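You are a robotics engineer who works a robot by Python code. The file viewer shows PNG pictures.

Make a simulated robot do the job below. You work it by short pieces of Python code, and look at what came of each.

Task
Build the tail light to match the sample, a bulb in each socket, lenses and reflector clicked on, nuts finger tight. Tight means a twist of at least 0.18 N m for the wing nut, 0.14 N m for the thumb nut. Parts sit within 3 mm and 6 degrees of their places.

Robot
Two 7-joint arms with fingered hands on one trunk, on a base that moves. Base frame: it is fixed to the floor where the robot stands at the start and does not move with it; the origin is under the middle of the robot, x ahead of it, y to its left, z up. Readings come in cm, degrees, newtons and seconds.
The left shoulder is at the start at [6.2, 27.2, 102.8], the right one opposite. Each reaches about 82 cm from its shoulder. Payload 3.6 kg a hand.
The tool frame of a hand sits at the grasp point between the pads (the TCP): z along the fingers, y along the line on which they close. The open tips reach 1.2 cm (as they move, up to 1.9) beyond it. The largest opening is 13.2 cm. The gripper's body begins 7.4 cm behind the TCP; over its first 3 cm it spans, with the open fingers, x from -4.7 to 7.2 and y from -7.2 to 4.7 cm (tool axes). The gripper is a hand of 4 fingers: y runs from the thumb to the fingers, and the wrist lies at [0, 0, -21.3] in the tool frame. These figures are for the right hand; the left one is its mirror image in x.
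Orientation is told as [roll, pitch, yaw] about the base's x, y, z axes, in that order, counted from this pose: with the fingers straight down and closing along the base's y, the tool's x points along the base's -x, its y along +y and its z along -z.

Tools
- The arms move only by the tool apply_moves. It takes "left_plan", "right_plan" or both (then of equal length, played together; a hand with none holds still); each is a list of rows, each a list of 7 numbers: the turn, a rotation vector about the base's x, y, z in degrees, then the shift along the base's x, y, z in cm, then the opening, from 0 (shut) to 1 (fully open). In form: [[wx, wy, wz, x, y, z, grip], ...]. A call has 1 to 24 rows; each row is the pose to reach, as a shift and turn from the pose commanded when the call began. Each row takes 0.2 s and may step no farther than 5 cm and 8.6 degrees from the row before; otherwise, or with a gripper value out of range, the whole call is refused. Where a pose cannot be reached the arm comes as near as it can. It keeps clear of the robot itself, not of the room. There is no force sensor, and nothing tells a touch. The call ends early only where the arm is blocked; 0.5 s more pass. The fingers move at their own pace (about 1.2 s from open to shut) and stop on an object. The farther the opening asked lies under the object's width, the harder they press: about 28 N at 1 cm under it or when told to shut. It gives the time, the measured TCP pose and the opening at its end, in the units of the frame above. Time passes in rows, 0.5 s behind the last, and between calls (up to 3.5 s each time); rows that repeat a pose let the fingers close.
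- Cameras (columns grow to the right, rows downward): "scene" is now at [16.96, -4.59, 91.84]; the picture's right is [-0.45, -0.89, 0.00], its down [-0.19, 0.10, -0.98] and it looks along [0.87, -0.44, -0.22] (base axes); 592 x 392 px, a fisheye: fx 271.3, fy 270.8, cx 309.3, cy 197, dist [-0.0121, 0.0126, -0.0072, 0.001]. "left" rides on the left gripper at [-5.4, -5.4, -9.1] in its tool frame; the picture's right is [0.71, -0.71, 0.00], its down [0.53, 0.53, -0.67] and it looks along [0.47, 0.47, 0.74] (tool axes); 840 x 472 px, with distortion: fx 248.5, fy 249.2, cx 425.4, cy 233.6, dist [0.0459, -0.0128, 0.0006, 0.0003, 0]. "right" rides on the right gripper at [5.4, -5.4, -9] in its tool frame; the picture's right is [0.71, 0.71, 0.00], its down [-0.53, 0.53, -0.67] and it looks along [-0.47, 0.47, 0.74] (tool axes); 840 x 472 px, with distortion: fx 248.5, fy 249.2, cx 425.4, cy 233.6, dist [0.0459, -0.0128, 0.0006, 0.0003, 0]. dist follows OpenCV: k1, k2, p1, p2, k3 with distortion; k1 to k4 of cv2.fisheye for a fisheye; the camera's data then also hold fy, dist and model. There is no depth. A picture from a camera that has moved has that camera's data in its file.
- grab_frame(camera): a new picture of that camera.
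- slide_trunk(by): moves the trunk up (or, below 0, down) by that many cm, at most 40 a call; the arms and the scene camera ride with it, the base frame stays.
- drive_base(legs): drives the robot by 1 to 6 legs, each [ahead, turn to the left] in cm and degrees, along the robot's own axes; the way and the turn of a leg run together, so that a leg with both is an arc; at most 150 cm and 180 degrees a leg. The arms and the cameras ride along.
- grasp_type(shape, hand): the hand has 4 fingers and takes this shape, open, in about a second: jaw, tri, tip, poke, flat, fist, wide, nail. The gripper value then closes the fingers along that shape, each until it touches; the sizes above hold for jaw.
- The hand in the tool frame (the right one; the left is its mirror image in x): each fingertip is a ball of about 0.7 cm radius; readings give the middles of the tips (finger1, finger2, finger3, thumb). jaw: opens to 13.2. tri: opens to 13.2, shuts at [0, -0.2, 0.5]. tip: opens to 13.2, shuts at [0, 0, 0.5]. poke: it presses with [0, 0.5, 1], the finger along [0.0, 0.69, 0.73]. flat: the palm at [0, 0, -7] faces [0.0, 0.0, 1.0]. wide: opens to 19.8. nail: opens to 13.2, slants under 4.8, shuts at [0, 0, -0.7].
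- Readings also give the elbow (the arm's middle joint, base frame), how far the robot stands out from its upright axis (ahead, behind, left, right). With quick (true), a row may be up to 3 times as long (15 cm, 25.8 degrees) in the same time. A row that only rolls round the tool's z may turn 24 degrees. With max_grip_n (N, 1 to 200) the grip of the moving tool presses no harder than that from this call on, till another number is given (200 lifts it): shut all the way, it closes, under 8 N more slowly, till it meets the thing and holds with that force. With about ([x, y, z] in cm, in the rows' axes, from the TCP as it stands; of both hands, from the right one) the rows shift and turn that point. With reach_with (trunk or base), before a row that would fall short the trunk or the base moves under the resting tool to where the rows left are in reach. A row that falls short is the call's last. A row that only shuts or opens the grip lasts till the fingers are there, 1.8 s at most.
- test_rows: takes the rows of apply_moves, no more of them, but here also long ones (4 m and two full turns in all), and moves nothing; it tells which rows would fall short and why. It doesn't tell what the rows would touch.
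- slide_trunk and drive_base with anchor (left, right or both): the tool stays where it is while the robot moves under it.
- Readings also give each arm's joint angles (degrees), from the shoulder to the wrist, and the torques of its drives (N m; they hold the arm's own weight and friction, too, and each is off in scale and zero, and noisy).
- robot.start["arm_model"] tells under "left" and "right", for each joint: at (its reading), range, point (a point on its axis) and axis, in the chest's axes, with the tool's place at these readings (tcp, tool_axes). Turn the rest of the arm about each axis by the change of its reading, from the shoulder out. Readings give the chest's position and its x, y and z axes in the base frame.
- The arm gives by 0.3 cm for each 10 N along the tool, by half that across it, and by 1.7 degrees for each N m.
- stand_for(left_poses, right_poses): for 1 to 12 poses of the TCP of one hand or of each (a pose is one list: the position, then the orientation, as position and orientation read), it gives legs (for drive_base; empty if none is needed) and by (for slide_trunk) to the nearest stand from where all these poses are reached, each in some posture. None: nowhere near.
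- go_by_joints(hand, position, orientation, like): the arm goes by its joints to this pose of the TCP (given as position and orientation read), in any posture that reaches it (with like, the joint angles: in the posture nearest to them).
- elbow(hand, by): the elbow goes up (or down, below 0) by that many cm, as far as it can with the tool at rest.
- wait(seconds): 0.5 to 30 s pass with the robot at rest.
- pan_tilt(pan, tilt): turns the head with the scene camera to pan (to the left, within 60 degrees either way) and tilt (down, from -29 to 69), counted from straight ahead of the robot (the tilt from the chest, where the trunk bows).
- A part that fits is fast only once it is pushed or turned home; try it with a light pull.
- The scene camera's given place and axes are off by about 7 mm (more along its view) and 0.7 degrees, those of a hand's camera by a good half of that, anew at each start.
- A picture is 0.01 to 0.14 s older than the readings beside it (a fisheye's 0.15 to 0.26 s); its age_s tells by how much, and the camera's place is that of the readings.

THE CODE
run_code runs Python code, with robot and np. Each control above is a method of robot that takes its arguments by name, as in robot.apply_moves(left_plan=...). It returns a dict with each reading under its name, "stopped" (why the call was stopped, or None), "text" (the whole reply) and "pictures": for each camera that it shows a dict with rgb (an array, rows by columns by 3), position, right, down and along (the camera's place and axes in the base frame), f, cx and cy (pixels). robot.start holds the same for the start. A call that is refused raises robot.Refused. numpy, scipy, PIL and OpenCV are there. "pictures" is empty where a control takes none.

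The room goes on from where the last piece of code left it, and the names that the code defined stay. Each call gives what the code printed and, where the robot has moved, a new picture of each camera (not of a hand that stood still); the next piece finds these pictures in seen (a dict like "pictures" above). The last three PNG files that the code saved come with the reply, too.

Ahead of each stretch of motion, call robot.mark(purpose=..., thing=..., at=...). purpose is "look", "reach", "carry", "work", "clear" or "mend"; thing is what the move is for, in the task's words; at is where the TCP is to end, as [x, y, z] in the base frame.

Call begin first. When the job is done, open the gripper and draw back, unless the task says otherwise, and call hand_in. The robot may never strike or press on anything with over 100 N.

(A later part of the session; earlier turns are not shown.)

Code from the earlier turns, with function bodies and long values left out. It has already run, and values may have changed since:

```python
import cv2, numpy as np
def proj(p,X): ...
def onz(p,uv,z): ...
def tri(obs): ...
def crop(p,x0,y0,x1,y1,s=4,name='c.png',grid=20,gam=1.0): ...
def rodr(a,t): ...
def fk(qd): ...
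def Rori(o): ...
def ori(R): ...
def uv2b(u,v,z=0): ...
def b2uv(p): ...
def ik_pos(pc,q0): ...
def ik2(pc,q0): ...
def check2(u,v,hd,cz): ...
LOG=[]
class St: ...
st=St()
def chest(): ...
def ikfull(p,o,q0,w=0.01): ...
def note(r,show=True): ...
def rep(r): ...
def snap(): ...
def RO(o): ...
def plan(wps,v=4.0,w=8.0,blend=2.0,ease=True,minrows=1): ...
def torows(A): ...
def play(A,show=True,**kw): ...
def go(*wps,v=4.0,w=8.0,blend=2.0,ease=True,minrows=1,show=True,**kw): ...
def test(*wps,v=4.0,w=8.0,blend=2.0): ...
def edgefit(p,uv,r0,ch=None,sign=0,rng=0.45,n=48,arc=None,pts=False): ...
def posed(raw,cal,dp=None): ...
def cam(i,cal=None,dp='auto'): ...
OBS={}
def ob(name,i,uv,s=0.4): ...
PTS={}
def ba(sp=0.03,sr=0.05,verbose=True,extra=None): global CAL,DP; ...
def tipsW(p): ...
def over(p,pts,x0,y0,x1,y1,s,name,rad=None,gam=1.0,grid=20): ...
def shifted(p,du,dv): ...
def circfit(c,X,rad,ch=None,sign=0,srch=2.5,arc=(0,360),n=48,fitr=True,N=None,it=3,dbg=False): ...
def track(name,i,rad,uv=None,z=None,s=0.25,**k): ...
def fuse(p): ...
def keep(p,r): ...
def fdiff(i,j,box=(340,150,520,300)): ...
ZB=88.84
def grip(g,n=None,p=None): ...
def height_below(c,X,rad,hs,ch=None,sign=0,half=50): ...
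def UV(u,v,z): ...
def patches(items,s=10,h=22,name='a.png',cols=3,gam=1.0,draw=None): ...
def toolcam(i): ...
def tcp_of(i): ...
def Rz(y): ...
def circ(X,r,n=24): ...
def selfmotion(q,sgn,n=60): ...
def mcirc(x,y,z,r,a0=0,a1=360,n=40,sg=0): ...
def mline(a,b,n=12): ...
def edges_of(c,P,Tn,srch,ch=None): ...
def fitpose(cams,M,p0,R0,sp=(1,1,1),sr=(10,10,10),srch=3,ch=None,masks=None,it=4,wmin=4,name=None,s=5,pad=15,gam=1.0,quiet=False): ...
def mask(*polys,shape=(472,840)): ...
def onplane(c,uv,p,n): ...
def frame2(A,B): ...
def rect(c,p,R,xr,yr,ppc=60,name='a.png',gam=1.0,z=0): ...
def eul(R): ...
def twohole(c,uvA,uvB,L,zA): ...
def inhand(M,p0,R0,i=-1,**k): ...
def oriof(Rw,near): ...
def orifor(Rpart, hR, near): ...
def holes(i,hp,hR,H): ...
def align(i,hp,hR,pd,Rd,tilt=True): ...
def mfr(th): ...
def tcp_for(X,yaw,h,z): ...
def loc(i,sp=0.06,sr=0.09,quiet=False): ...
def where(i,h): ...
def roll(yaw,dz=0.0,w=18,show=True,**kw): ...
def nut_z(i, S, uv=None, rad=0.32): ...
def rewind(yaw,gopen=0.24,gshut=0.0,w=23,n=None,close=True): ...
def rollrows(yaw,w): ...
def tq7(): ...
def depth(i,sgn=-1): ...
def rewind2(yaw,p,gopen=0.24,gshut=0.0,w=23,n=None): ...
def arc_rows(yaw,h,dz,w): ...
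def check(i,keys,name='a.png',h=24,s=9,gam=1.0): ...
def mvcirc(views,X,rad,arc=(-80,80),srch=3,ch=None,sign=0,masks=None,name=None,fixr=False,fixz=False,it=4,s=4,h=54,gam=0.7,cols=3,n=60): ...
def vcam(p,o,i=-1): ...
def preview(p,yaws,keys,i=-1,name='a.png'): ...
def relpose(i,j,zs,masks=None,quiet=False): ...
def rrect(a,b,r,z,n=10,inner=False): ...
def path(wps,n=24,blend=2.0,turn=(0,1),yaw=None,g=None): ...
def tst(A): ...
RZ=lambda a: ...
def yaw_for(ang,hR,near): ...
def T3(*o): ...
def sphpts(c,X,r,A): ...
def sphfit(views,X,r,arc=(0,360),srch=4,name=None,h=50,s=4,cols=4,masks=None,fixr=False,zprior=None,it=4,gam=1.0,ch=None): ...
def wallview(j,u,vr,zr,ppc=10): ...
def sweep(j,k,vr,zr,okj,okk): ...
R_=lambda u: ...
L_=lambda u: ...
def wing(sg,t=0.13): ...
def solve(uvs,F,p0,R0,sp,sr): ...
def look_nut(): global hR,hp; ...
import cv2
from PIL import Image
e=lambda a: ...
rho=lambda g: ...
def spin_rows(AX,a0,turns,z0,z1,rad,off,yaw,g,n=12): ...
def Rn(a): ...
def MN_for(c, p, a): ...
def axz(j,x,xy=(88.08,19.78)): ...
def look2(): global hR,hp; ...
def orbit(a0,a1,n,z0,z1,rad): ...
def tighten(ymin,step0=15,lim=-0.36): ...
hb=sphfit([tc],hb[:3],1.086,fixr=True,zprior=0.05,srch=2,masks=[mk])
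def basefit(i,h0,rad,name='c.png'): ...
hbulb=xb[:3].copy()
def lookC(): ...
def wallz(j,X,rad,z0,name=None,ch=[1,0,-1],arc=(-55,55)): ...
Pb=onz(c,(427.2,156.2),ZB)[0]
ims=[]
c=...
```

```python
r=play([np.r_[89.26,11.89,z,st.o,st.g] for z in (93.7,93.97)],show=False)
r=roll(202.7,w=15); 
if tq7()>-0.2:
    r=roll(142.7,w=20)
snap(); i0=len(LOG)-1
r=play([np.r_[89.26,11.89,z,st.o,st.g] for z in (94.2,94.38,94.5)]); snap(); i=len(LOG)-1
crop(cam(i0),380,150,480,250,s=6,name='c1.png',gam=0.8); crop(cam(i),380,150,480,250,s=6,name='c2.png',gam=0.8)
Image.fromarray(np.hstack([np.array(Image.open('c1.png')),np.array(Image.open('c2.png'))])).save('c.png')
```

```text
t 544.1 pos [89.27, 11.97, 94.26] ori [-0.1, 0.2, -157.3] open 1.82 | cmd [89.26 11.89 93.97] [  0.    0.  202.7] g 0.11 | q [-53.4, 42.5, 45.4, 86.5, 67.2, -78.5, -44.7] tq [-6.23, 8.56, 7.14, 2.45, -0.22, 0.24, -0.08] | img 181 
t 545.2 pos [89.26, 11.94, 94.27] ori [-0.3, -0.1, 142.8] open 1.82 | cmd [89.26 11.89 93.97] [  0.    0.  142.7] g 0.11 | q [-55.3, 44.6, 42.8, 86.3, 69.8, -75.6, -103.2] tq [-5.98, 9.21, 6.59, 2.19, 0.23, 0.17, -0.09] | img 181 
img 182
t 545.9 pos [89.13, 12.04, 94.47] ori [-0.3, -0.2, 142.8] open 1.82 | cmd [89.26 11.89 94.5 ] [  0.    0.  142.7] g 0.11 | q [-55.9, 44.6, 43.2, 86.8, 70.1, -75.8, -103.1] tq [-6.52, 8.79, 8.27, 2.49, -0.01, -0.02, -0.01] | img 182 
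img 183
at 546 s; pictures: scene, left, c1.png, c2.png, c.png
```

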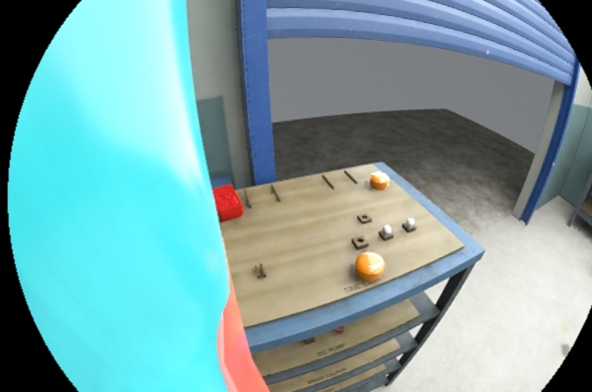

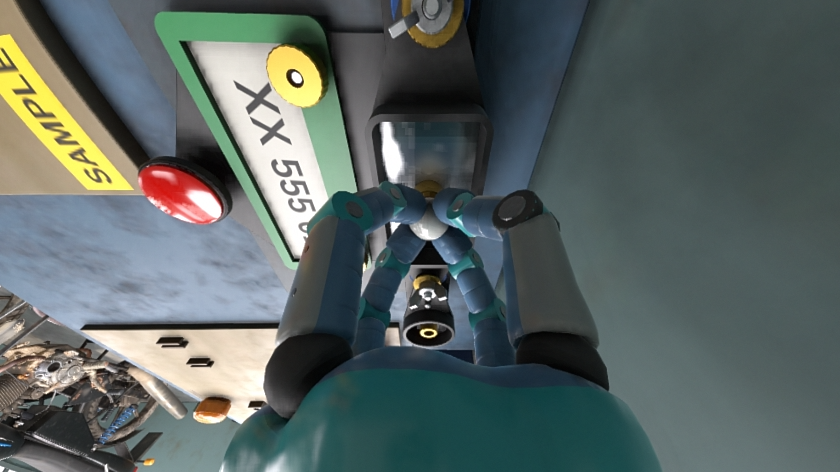

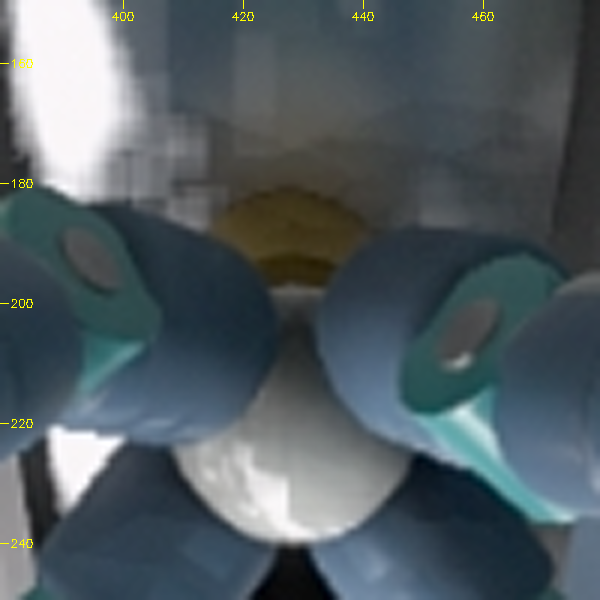

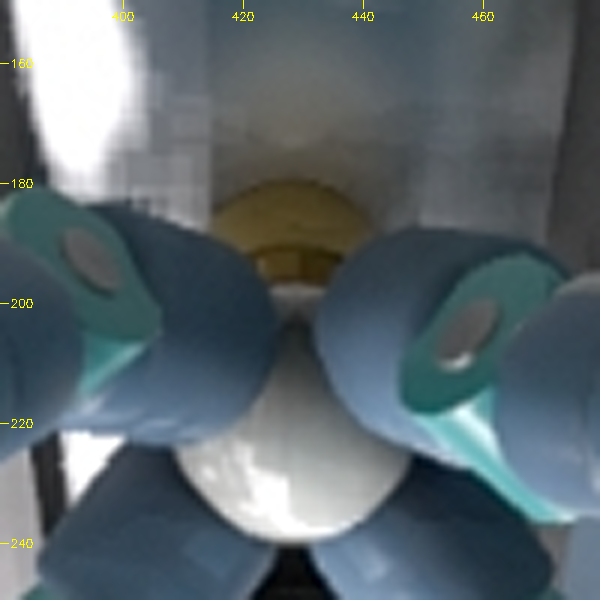

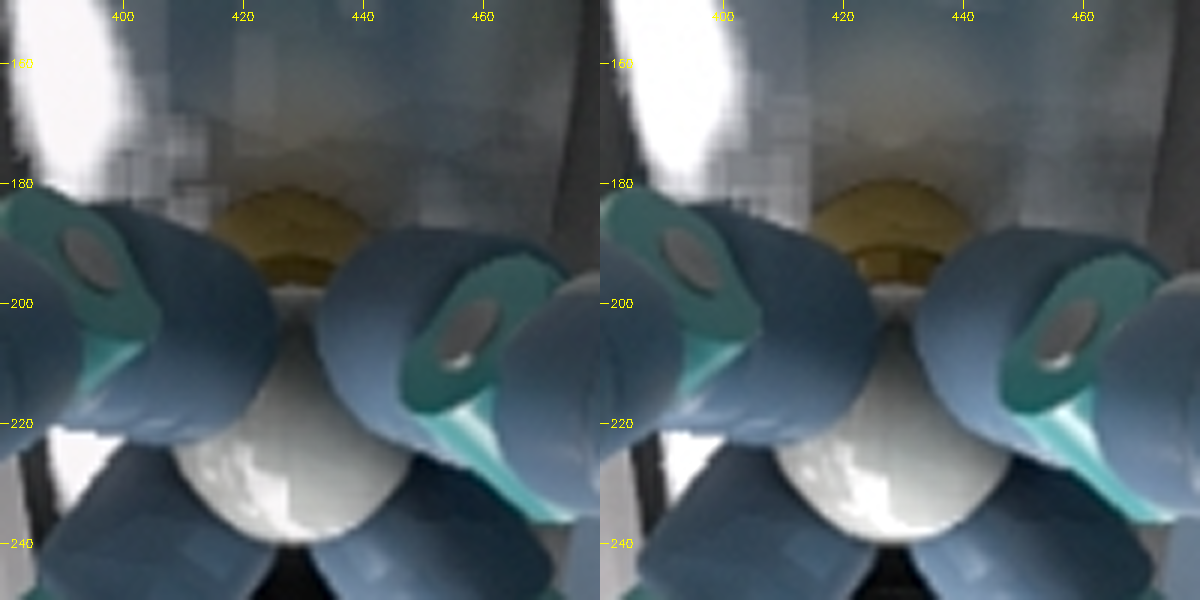

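```python
robot.mark(purpose="clear",thing="large bulb",at=[88.9,11.2,97.6])
A=[np.r_[89.24,11.88,94.3,st.o,st.g],np.r_[89.24,11.88,94.12,st.o,st.g],np.r_[89.24,11.88,94.12,st.o,0.25]]
A+=[np.r_[89.24,11.88,95.0,st.o,0.25],np.r_[89.2,11.8,96.4,0,0,144,0.25],np.r_[88.9,11.2,97.6,0,0,147,0.25]]
play(A); snap(); i1=len(LOG)-1; crop(cam(i1),370,130,490,240,s=8,name='c1.png',gam=0.8)
B1=np.array([65.57,-44.95])
A=path([([86.5,6,98.8],0.25),([67.5,-41,97.3],0.25),([B1[0],B1[1],95.4],0.25),([B1[0],B1[1],93.7],0.25)],n=19,blend=3,turn=(0,-2),yaw=232.7)
if tst(A):
    robot.mark(purpose="reach",thing="small bulb",at=[65.57,-44.95,93.7])
    play(A); snap(); i=len(LOG)-1
    xb=sphfit([i],[65.57,-44.95,90.62],0.83,zprior=0.02,name='c.png',s=8,h=35,cols=1); print(tcp_of(i)[0])
```

```text
t 548.4 pos [88.96, 11.21, 97.69] ori [-0.1, 0.0, 147.0] open 3.37 | cmd [88.9 11.2 97.6] [  0.   0. 147.] g 0.25 | q [-53.7, 40.9, 51.1, 91.9, 66.2, -85.3, -98.7] tq [-5.84, 9.23, 8.41, 2.66, 0.07, 0.13, -0.01] | img 183 
img 184
rows 19 max step 3.6 cm 5.0 deg
every row is in reach
t 552.7 pos [65.5, -44.99, 93.77] ori [-0.1, 0.0, -127.4] open 3.37 | cmd [ 65.57 -44.95  93.7 ] [  0.    0.  232.7] g 0.25 | q [23.9, 38.1, -25.5, 95.0, 44.9, -99.1, 66.7] tq [8.07, 6.73, 6.54, 5.31, 0.05, 0.09, -0.02] | img 184 
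img 185
sphere [65.496, -45.022, 90.62, 0.833] med 0.09
[ 65.52 -44.96  93.76]
at 553 s; pictures: scene, left, c1.png, c.png
```

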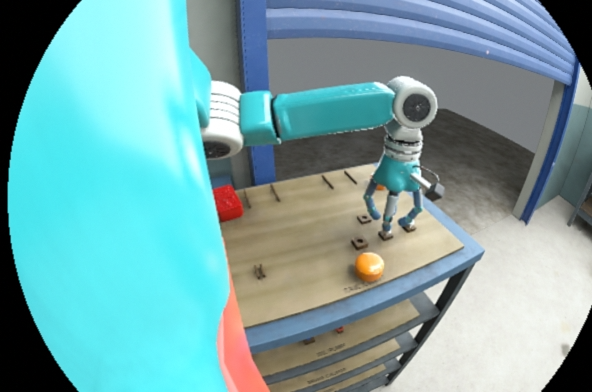

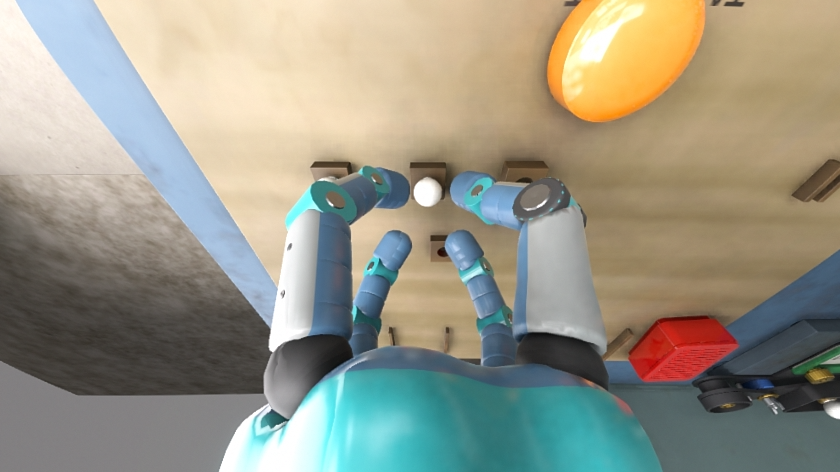

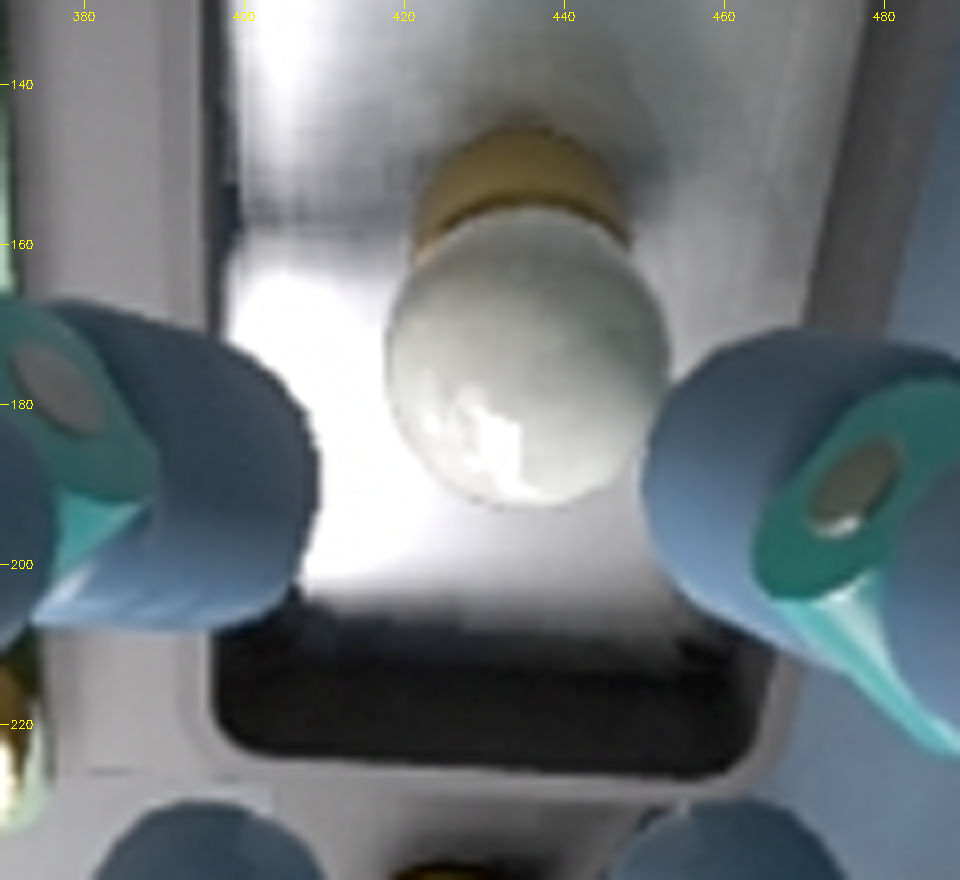

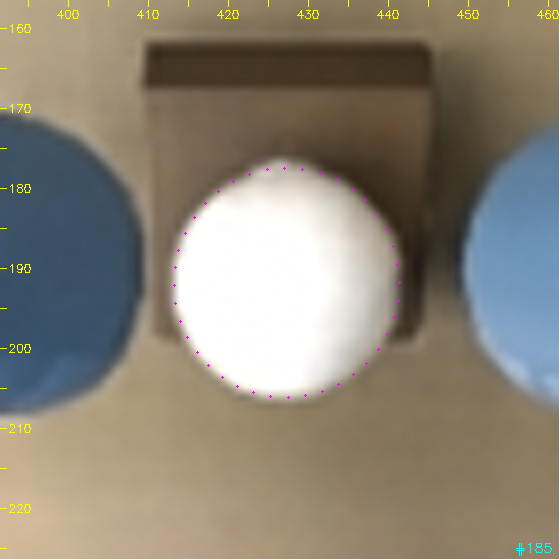

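```python
c=cam(184)
x=sphfit([184],[89.175,11.87,93.7],1.086,zprior=0.02,srch=3)
xo=mvcirc([184],[89.175,11.87,91.43],0.88,arc=(-70,70),srch=3,sign=-1,ch=[1,0,-1],fixz=True,fixr=True)
u=proj(c,x[:3])[0]; zs=np.linspace(93,94.2,121); d=[np.linalg.norm(proj(c,[xo[0],xo[1],z])[0]-u) for z in zs]; print('glass z over floor 91.43:',zs[np.argmin(d)],min(d))
c=cam(185); P=onz(c,[(409.7,161.7),(445,161.7)],ZB); d=(P[1]-P[0]); L=np.linalg.norm(d); d/=L; n=np.array([-d[1],d[0],0]); n*=np.sign(n[0]); hc=P.mean(0)+n*L/2; print('holder',hc,L)
u=proj(c,xb[:3])[0]; zs=np.linspace(90,91.2,121); d=[np.linalg.norm(proj(c,[hc[0],hc[1],z])[0]-u) for z in zs]; print('small glass z',zs[np.argmin(d)],min(d))
xx=sphfit([155,156,157,171,185],[65.5,-45.0,90.6],0.83,srch=3,name='c.png',h=25,s=5,cols=5)
```

```text
sphere [89.148, 11.976, 93.7, 1.073] med 0.11
circle [89.2, 11.895, 91.43, 0.88] med 0.07
glass z over floor 91.43: 93.53 0.4294353584997705
holder [ 65.54 -45.    88.84] 2.175989746410962
small glass z 90.54 0.18757823423884226
sphere [65.639, -45.042, 90.528, 0.856] med 0.44
at 553 s; pictures: c.png
```

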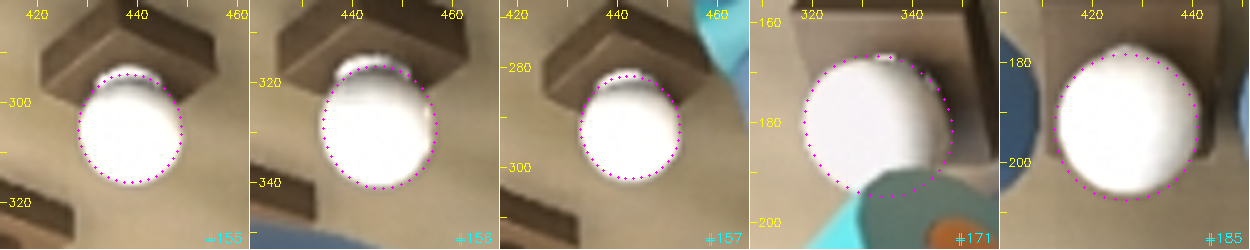

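```python
def pick_bulb(p,thing,dest):
    global hb,hbulb,mk2
    robot.mark(purpose="reach",thing=thing,at=list(np.round(p,2)))
    go((p,None,0.2),v=0.9)
    snap(); i=len(LOG)-1
    hb=sphfit([toolcam(i)],[0,0,0.52],0.835,fixr=True,zprior=0.05,srch=3)
    if np.linalg.norm(hb[:2]-[-0.05,0])>0.2: print('off centre'); return i
    r=play([np.r_[st.p,st.o,0.085]]*2,max_grip_n=8); print(r['left_fingertips'])
    robot.mark(purpose="carry",thing=thing,at=dest)
    r=play([np.r_[st.p+[0,0,z],st.o,0.085] for z in (0.3,0.8,1.5,2.5,3.4)]); print(r['left_fingertips'])
    snap(); i=len(LOG)-1; crop(cam(i),380,160,480,260,s=9,name='c.png'); return i
i=pick_bulb([65.55,-45.02,91.05],"small bulb",[87.3,25.75,96.2])
```

```text
t 554.0 pos [65.7, -45.02, 91.16] ori [-0.1, 0.0, -127.5] open 2.56 | cmd [ 65.55 -45.02  91.05] [  0.    0.  232.7] g 0.2 | q [23.1, 36.7, -26.8, 91.2, 43.1, -95.3, 65.1] tq [8.61, 6.39, 6.38, 5.4, 0.04, 0.06, -0.02] | img 185 
img 186
sphere [0.009, -0.029, 0.519, 0.835] med 0.10
t 555.4 pos [65.74, -44.99, 91.12] ori [-0.1, -0.1, -127.4] open 1.39 | cmd [ 65.55 -45.02  91.05] [  0.    0.  232.7] g 0.085 | q [23.1, 36.7, -26.8, 91.2, 43.1, -95.2, 65.1] tq [8.23, 6.24, 6.19, 4.96, 0.06, 0.02, -0.03] | img 186 
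[[-1.21, 0.02, 0.48], [0.09, 1.31, 0.51], [1.31, 0.02, 0.53], [0.02, -1.11, 0.47]]
t 557.5 pos [65.59, -44.96, 94.5] ori [-0.1, -0.1, -127.5] open 1.39 | cmd [ 65.55 -45.02  94.45] [  0.    0.  232.7] g 0.085 | q [24.1, 38.2, -24.9, 95.9, 45.3, -100.2, 66.9] tq [8.08, 7.13, 6.62, 5.1, 0.0, 0.03, 0.0] | img 186 
[[-1.21, 0.02, 0.48], [0.09, 1.31, 0.51], [1.31, 0.02, 0.53], [0.02, -1.11, 0.47]]
img 187
at 558 s; pictures: scene, left, c.png
```

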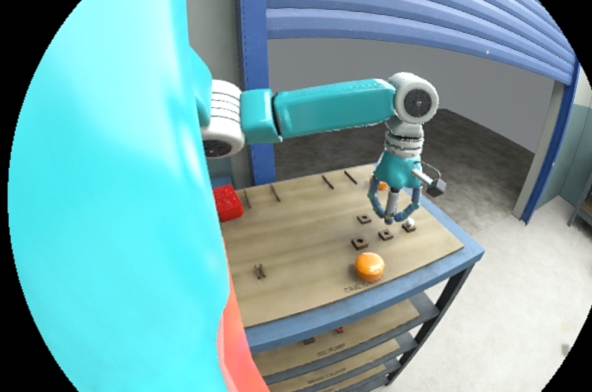

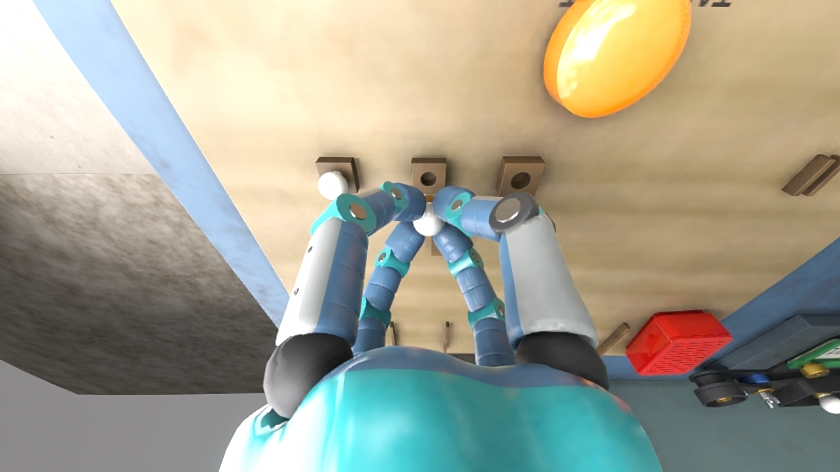

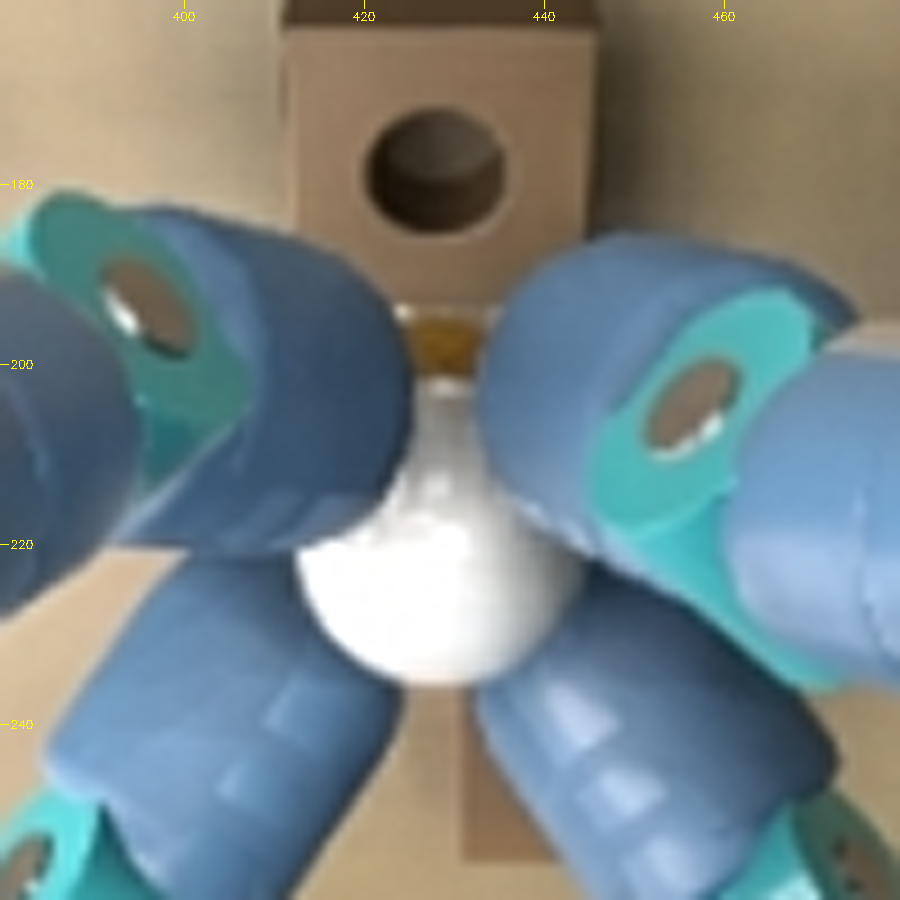

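```python
mk2=np.zeros((472,840),np.uint8); mk2[:222,:]=1
tc=toolcam(i); hb=sphfit([tc],[0,0,0.55],0.835,fixr=True,zprior=0.05,srch=3,masks=[mk2])
for L in (1.6,1.7,1.8): print(L,[proj(tc,hb[:3]+[0,0,L]+r_*np.array([-.707,-.707,0]))[0].round(1) for r_ in (0.4,0.45)])
hbulb=hb[:3]+[0,0,1.7]
def carry_bulb(key,n):
    T=PTS[key]+[0,0,1.1]-Rori([0,0,232.7])@hbulb; print(T)
    d=(T-st.p)*[1,1,0]; d/=np.linalg.norm(d)
    A=path([(np.r_[(st.p+4*d)[:2],98.3],st.g),(np.r_[(T-5*d)[:2],98.8],st.g),([T[0],T[1],97.6],st.g),(T,st.g)],n=n,blend=3,turn=(0,-2),yaw=232.7)
    if tst(A):
        robot.mark(purpose="carry",thing="small bulb",at=T.round(2).tolist())
        r=play(A); print(r['left_fingertips']); snap(); i=len(LOG)-1; crop(cam(i),380,150,480,250,s=9,name='c.png',gam=0.8); return i
i=carry_bulb('soL',24)
c=cam(i); print([(k,proj(c,PTS[k])[0].round(1)) for k in ('soL','nL','pinL','LL')])
```

```text
sphere [-0.041, -0.003, 0.551, 0.835] med 0.01
1.6 [array([428.1, 195.4]), array([428.2, 194.6])]
1.7 [array([428.1, 194.4]), array([428.1, 193.6])]
1.8 [array([428.1, 193.4]), array([428.1, 192.6])]
[87.31 25.77 96.21]
rows 24 max step 3.4 cm 0.0 deg
every row is in reach
t 562.9 pos [87.41, 25.97, 96.1] ori [-0.1, -0.1, -127.5] open 1.4 | cmd [87.31 25.77 96.21] [  0.    0.  232.7] g 0.085 | q [-54.0, 35.4, 63.1, 70.8, 64.2, -84.9, -41.7] tq [-8.93, 9.44, 7.29, 3.51, -0.08, 0.03, 0.02] | img 187 
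[[-1.21, 0.01, 0.53], [0.09, 1.31, 0.51], [1.2, 0.01, 0.45], [-0.01, -1.12, 0.4]]
img 188
[('soL', array([425.2, 189.5])), ('nL', array([247.5,  73.2])), ('pinL', array([368.2, 184.4])), ('LL', array([321.2, 192.6]))]
at 563 s; pictures: scene, left, c.png
```

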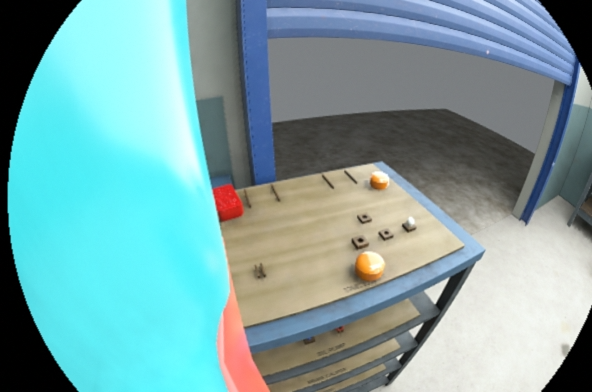

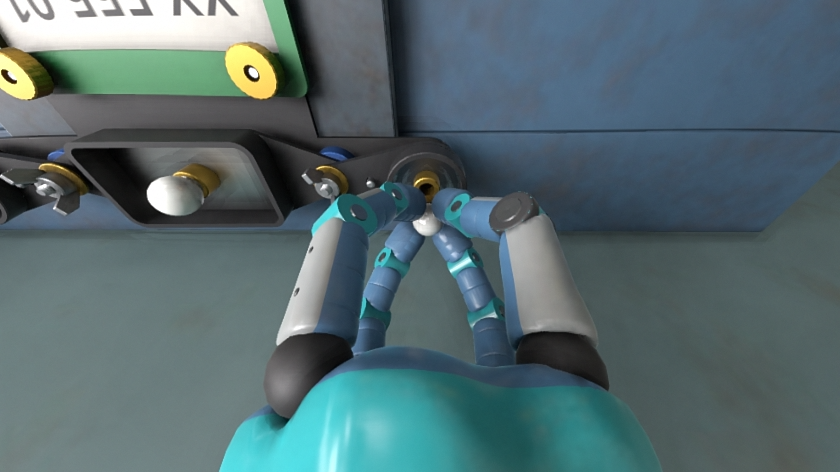

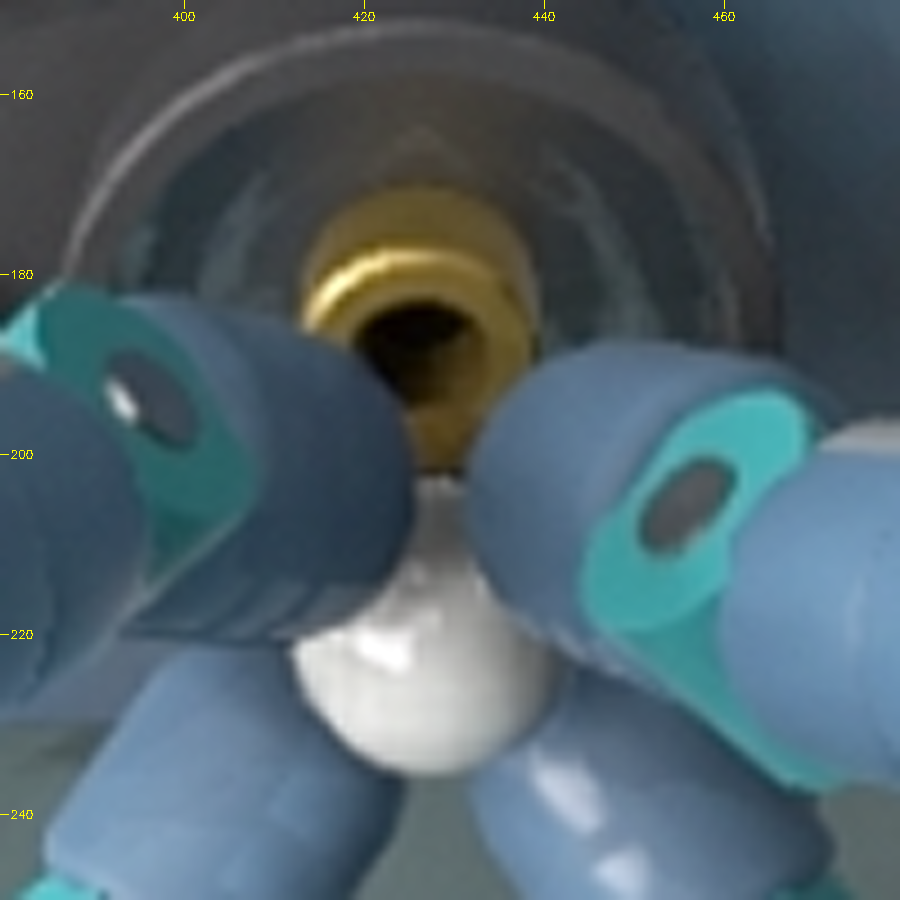

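```python
def lookS(key,nut,first=False):
    global hb
    i=len(LOG)-1; c=cam(i)
    track(nut,i,0.33,sign=1,srch=5,ch=[1,0,0],s=0.6)
    loc(i,quiet=True); c=cam(i)
    if first:
        x=mvcirc([i],PTS[key],0.48,arc=(-95,95),srch=3,sign=1,ch=[1,0,0],fixz=True,fixr=True); ob(key,i,proj(c,x[:3])[0],0.2)
    else:
        x=mvcirc([i],PTS[key+'f'],0.78,arc=(-50,50),srch=3,sign=-1,ch=[1,0,-1],fixz=True,fixr=True,n=120); ob(key+'f',i,proj(c,x[:3])[0],0.25)
    OBS[key].setdefault(172,(proj(cam(172),PTS[key])[0],0.5))
    loc(i)
    if first:
        c=cam(i); x=mvcirc([i],PTS[key]-[0,0,0.95],0.78,arc=(-50,50),srch=3,sign=-1,ch=[1,0,-1],fixz=True,fixr=True,n=120); PTS[key+'f']=x[:3].copy(); ob(key+'f',i,proj(c,x[:3])[0],0.25); OBS[key+'f'].setdefault(172,(proj(cam(172),x[:3])[0],5))
    hb=sphfit([toolcam(i)],hb[:3],0.835,fixr=True,zprior=0.02,srch=2.5,masks=[mk2])
    b=where(i,hb[:3]+[0,0,1.7]); print('base',b,'err',PTS[key]-b); crop(cam(i),380,150,480,250,s=9,name='c.png',gam=0.8); return PTS[key]-b
OBS.setdefault('soL',{})
err=lookS('soL','nL',True)
x=sphfit([188],[89.175,11.87,93.6],1.086,zprior=0.02,srch=4,name='b.png',s=6,h=45,cols=1)
c=cam(188); xo=mvcirc([188],[89.175,11.87,91.43],0.88,arc=(-70,70),srch=3,sign=-1,ch=[1,0,-1],fixz=True,fixr=True)
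u=proj(c,x[:3])[0]; zs=np.linspace(93,94.2,121); d=[np.linalg.norm(proj(c,[xo[0],xo[1],z])[0]-u) for z in zs]; print('glass z over floor 91.43:',zs[np.argmin(d)],min(d))
```

```text
nL 188 [251.31  73.05] [82.83 17.04 91.92] r 0.329 e 0.09
circle [87.342, 25.683, 92.856, 0.48] med 0.09
loc 188 [-0.03 -0.06  0.05  0.08 -0.02 -0.06] res [1.5 0.1] tcp [87.31 25.88 96.21]
circle [87.283, 25.734, 91.906, 0.78] med 0.08
sphere [-0.048, 0.0, 0.551, 0.835] med 0.00
base [87.28 25.84 93.96] err [ 0.   -0.1  -1.11]
sphere [89.148, 11.905, 93.6, 1.096] med 0.09
circle [89.163, 11.905, 91.43, 0.88] med 0.14
glass z over floor 91.43: 93.6 0.2605316016936266
at 563 s; pictures: c.png, b.png
```

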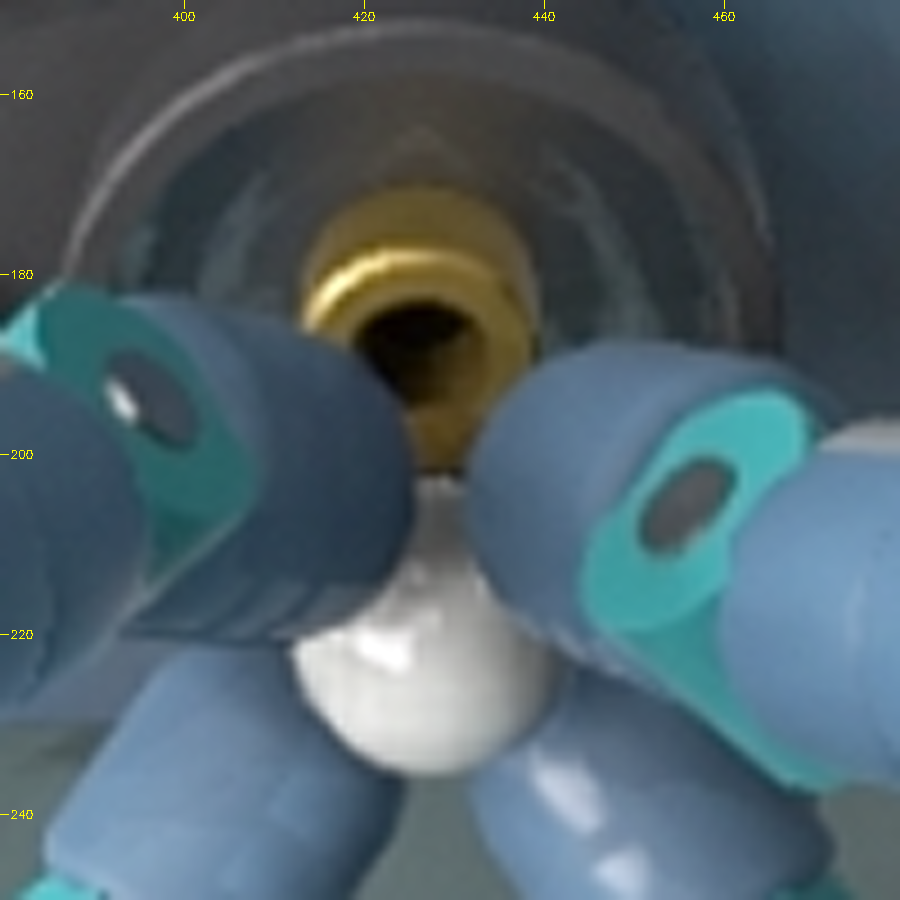

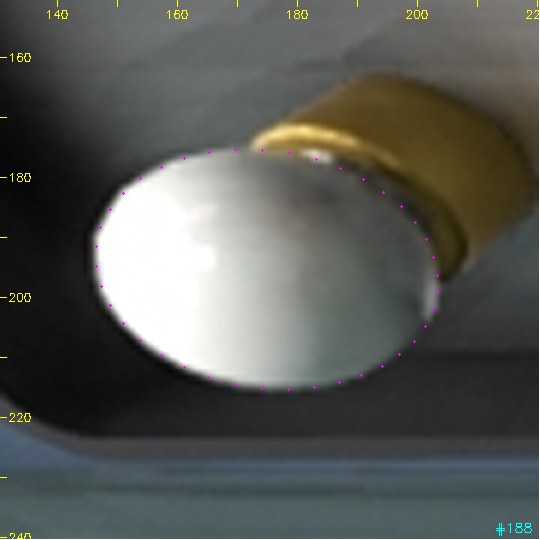

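```python
go((st.p+[err[0],err[1]*0.9,err[2]+0.13],None,None),v=0.8); snap()
err=lookS('soL','nL')
```

```text
t 564.0 pos [87.32, 25.71, 95.34] ori [-0.1, -0.1, -127.5] open 1.32 | cmd [87.31 25.68 95.23] [  0.    0.  232.7] g 0.085 | q [-53.2, 35.1, 62.4, 70.0, 63.5, -83.9, -41.9] tq [-8.51, 9.61, 7.55, 3.26, 0.01, -0.02, -0.02] | img 188 
img 189
nL 189 [242.64  78.94] [82.85 16.84 91.92] r 0.331 e 0.11
circle [87.341, 25.688, 91.906, 0.78] med 0.00
loc 189 [-0.03  0.04 -0.    0.01 -0.03 -0.08] res [0.8 0.2] tcp [87.27 25.76 95.3 ]
sphere [-0.058, -0.015, 0.551, 0.835] med 0.00
base [87.22 25.72 93.04] err [ 0.07  0.02 -0.19]
at 564 s; pictures: scene, left, c.png
```

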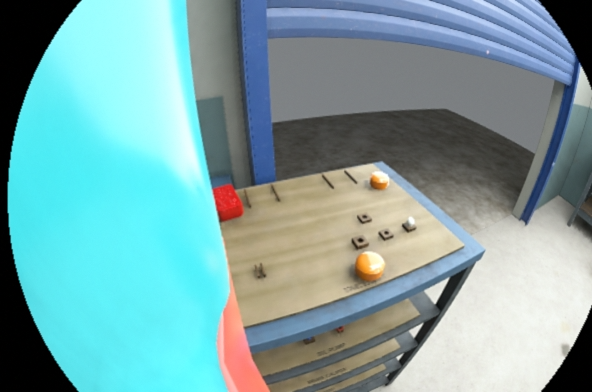

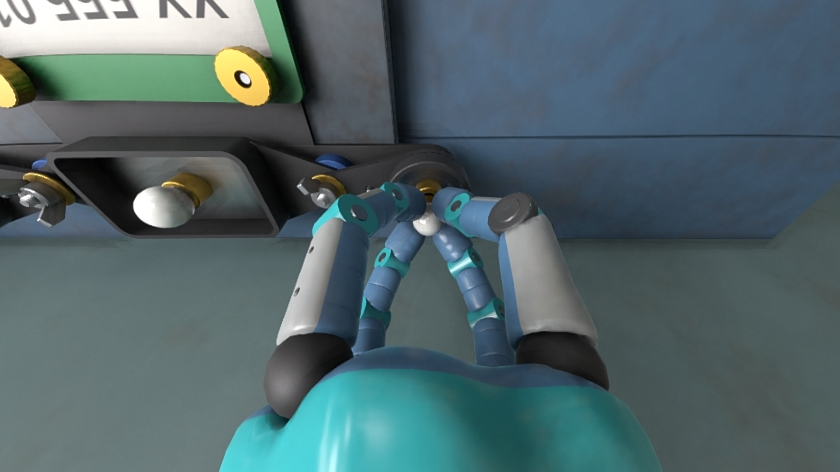

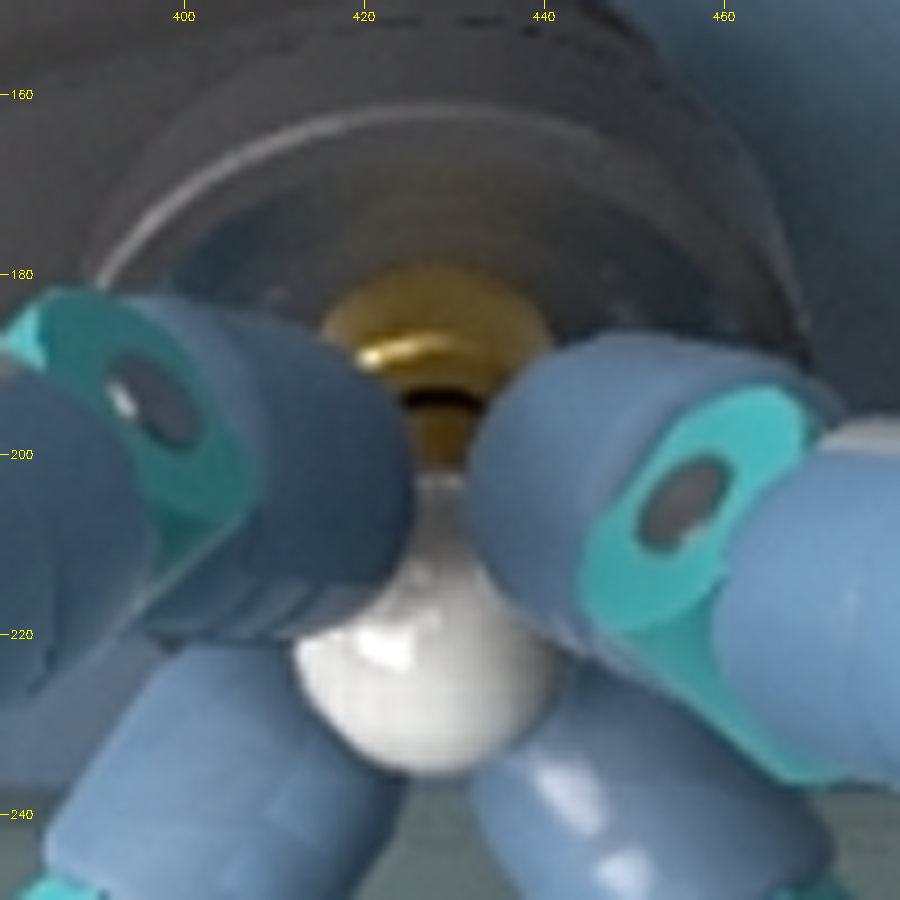

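```python
p=st.p+[0.03,0.01,0]
r=play([np.r_[p[:2],z,st.o,st.g] for z in (95.15,95.05,94.93,94.78,94.6)]); snap(); err=lookS('soL','nL')
if err[2]>0.3:
    robot.mark(purpose="work",thing="small bulb",at=[p[0],p[1],93.8])
    r=play([np.r_[p[:2],z,st.o,st.g] for z in (94.4,94.2,94.0,93.87,93.78)]); snap(); err=lookS('soL','nL')
```

```text
t 565.3 pos [87.28, 25.91, 95.11] ori [0.0, 0.1, -127.5] open 1.24 | cmd [87.34 25.69 94.6 ] [  0.    0.  232.7] g 0.085 | q [-52.9, 35.1, 62.2, 69.5, 63.3, -83.4, -42.2] tq [-6.65, 6.13, 3.64, 1.44, -0.19, 0.01, -0.04] | img 189 
img 190
nL 190 [239.03  79.52] [82.83 17.01 91.92] r 0.330 e 0.10
circle [87.347, 25.737, 91.906, 0.78] med 0.08
loc 190 [-0.01 -0.09  0.01  0.07 -0.02 -0.04] res [0.9 0.2] tcp [87.28 25.78 95.08]
sphere [-0.064, -0.078, 0.552, 0.835] med 0.00
base [87.18 25.78 92.83] err [ 0.1  -0.04  0.03]
at 565 s; pictures: scene, c.png
```

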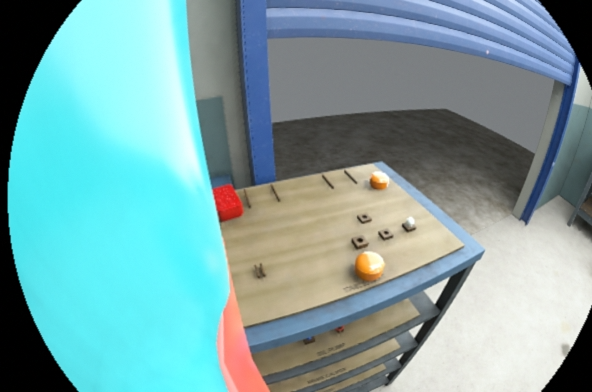

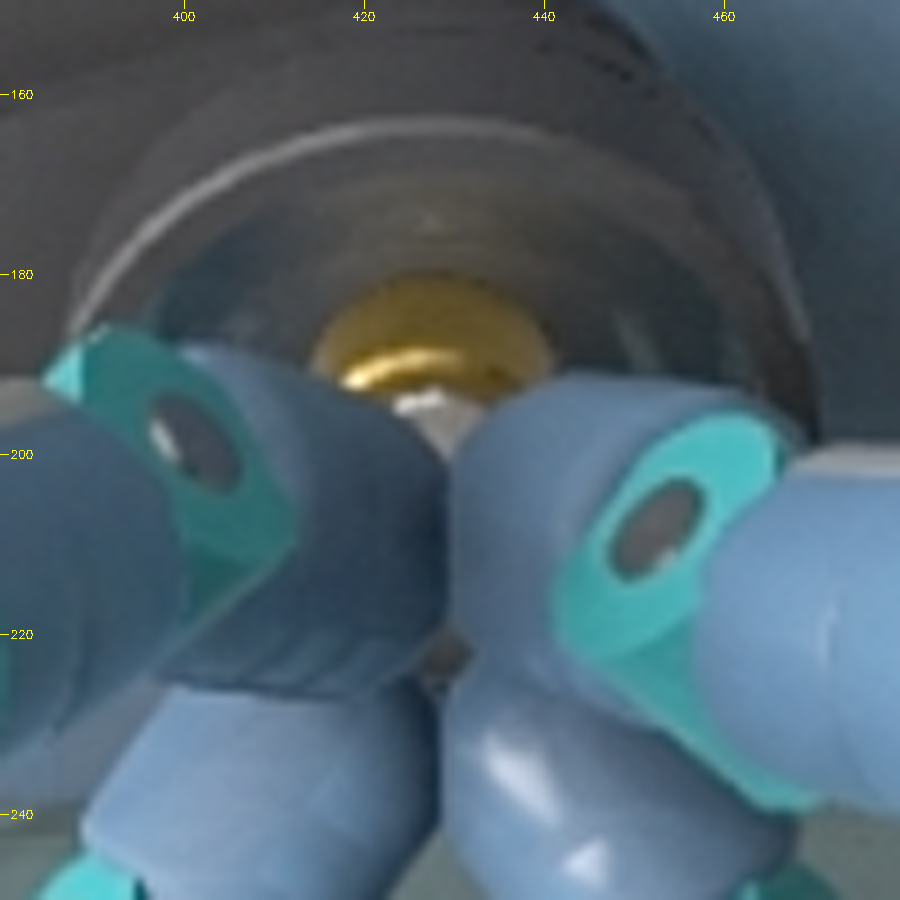

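```python
print(st.r['left_fingertips'])
i=len(LOG)-1; c=cam(i)
for z in (93.6,93.8,94.0,94.55):
    P,_=sphpts(c,np.r_[PTS['soL'][:2],z],0.835,np.radians(np.arange(0,360,5))); u=proj(c,P); print(z,u[:,1].min().round(1),u[:,1].max().round(1),u[:,0].mean().round(1))
crop(c,330,130,530,290,s=5,name='c.png',gam=0.8)
```

```text
[[-0.78, 0.02, 0.36], [0.01, 0.87, 0.25], [0.99, -0.04, 0.17], [-0.03, -0.84, 0.22]]
93.6 193.2 224.3 427.9
93.8 195.3 226.7 428.0
94.0 197.4 229.1 428.0
94.55 203.4 236.1 428.1
at 565 s; pictures: c.png
```

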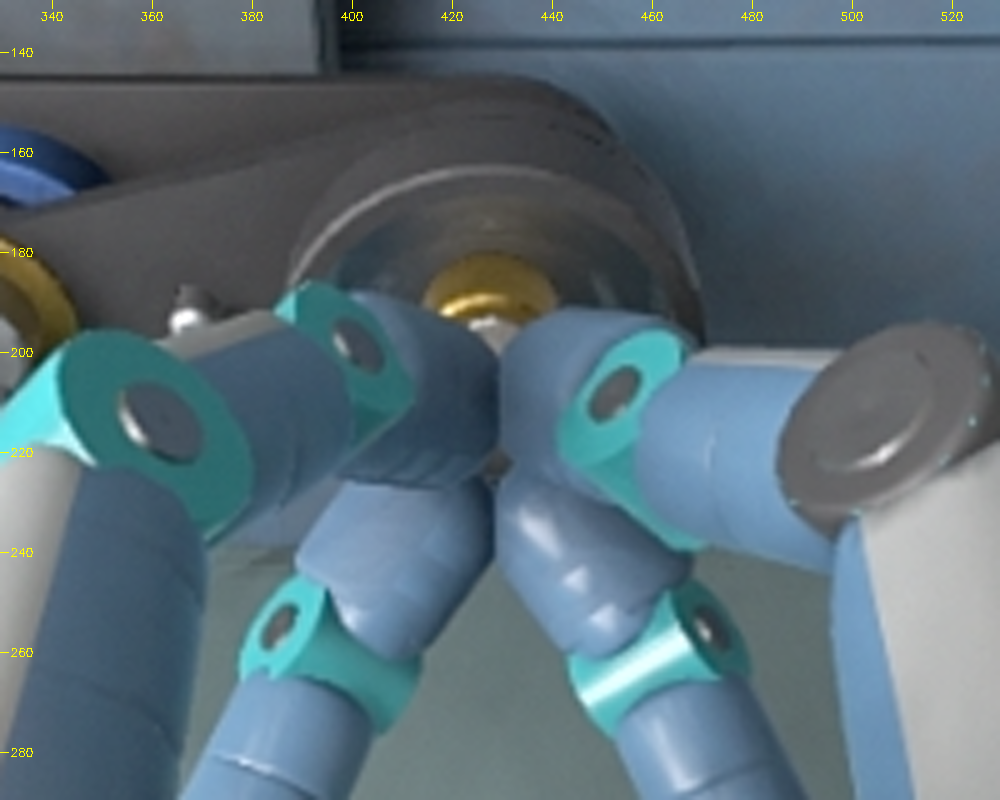

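```python
robot.mark(purpose="clear",thing="small bulb",at=[87.0,25.0,97.8])
A=[np.r_[st.p[:2],95.15,st.o,0.14],np.r_[st.p[:2],95.9,st.o,0.22],np.r_[st.p[:2]+[-.05,-.1],96.9,st.o,0.25],np.r_[87.0,25.0,97.8,st.o,0.25]]
play(A); snap(); i1=len(LOG)-1; crop(cam(i1),380,130,500,240,s=8,name='c1.png',gam=0.8)
B2=np.array([66.3,-50.78])
A=path([([85.3,19,98.8],0.25),([67.6,-46.5,97.3],0.25),([B2[0],B2[1],95.4],0.25),([B2[0],B2[1],93.7],0.25)],n=24,blend=3,turn=(0,-2),yaw=232.7)
if tst(A):
    robot.mark(purpose="reach",thing="small bulb",at=[66.3,-50.78,93.7])
    play(A); snap(); i=len(LOG)-1
    xb=sphfit([i],[66.3,-50.78,90.54],0.835,zprior=0.02,name='c.png',s=8,h=35,cols=1); print(tcp_of(i)[0])
```

```text
t 567.1 pos [87.08, 25.09, 98.01] ori [-0.1, -0.1, -127.5] open 3.31 | cmd [87.  25.  97.8] [  0.    0.  232.7] g 0.25 | q [-54.4, 34.1, 65.5, 75.2, 63.2, -88.1, -39.7] tq [-8.16, 10.06, 7.66, 3.03, 0.02, -0.04, -0.04] | img 190 
img 191
rows 24 max step 3.6 cm 0.0 deg
every row is in reach
t 572.7 pos [66.26, -50.82, 93.72] ori [-0.1, -0.1, -127.5] open 3.32 | cmd [ 66.3  -50.78  93.7 ] [  0.    0.  232.7] g 0.25 | q [33.4, 33.5, -27.1, 79.8, 44.2, -96.3, 62.0] tq [9.76, 6.7, 6.3, 5.29, 0.06, 0.02, -0.02] | img 191 
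img 192
sphere [66.334, -50.852, 90.54, 0.843] med 0.15
[ 66.26 -50.81  93.72]
at 573 s; pictures: scene, left, c1.png, c.png
```

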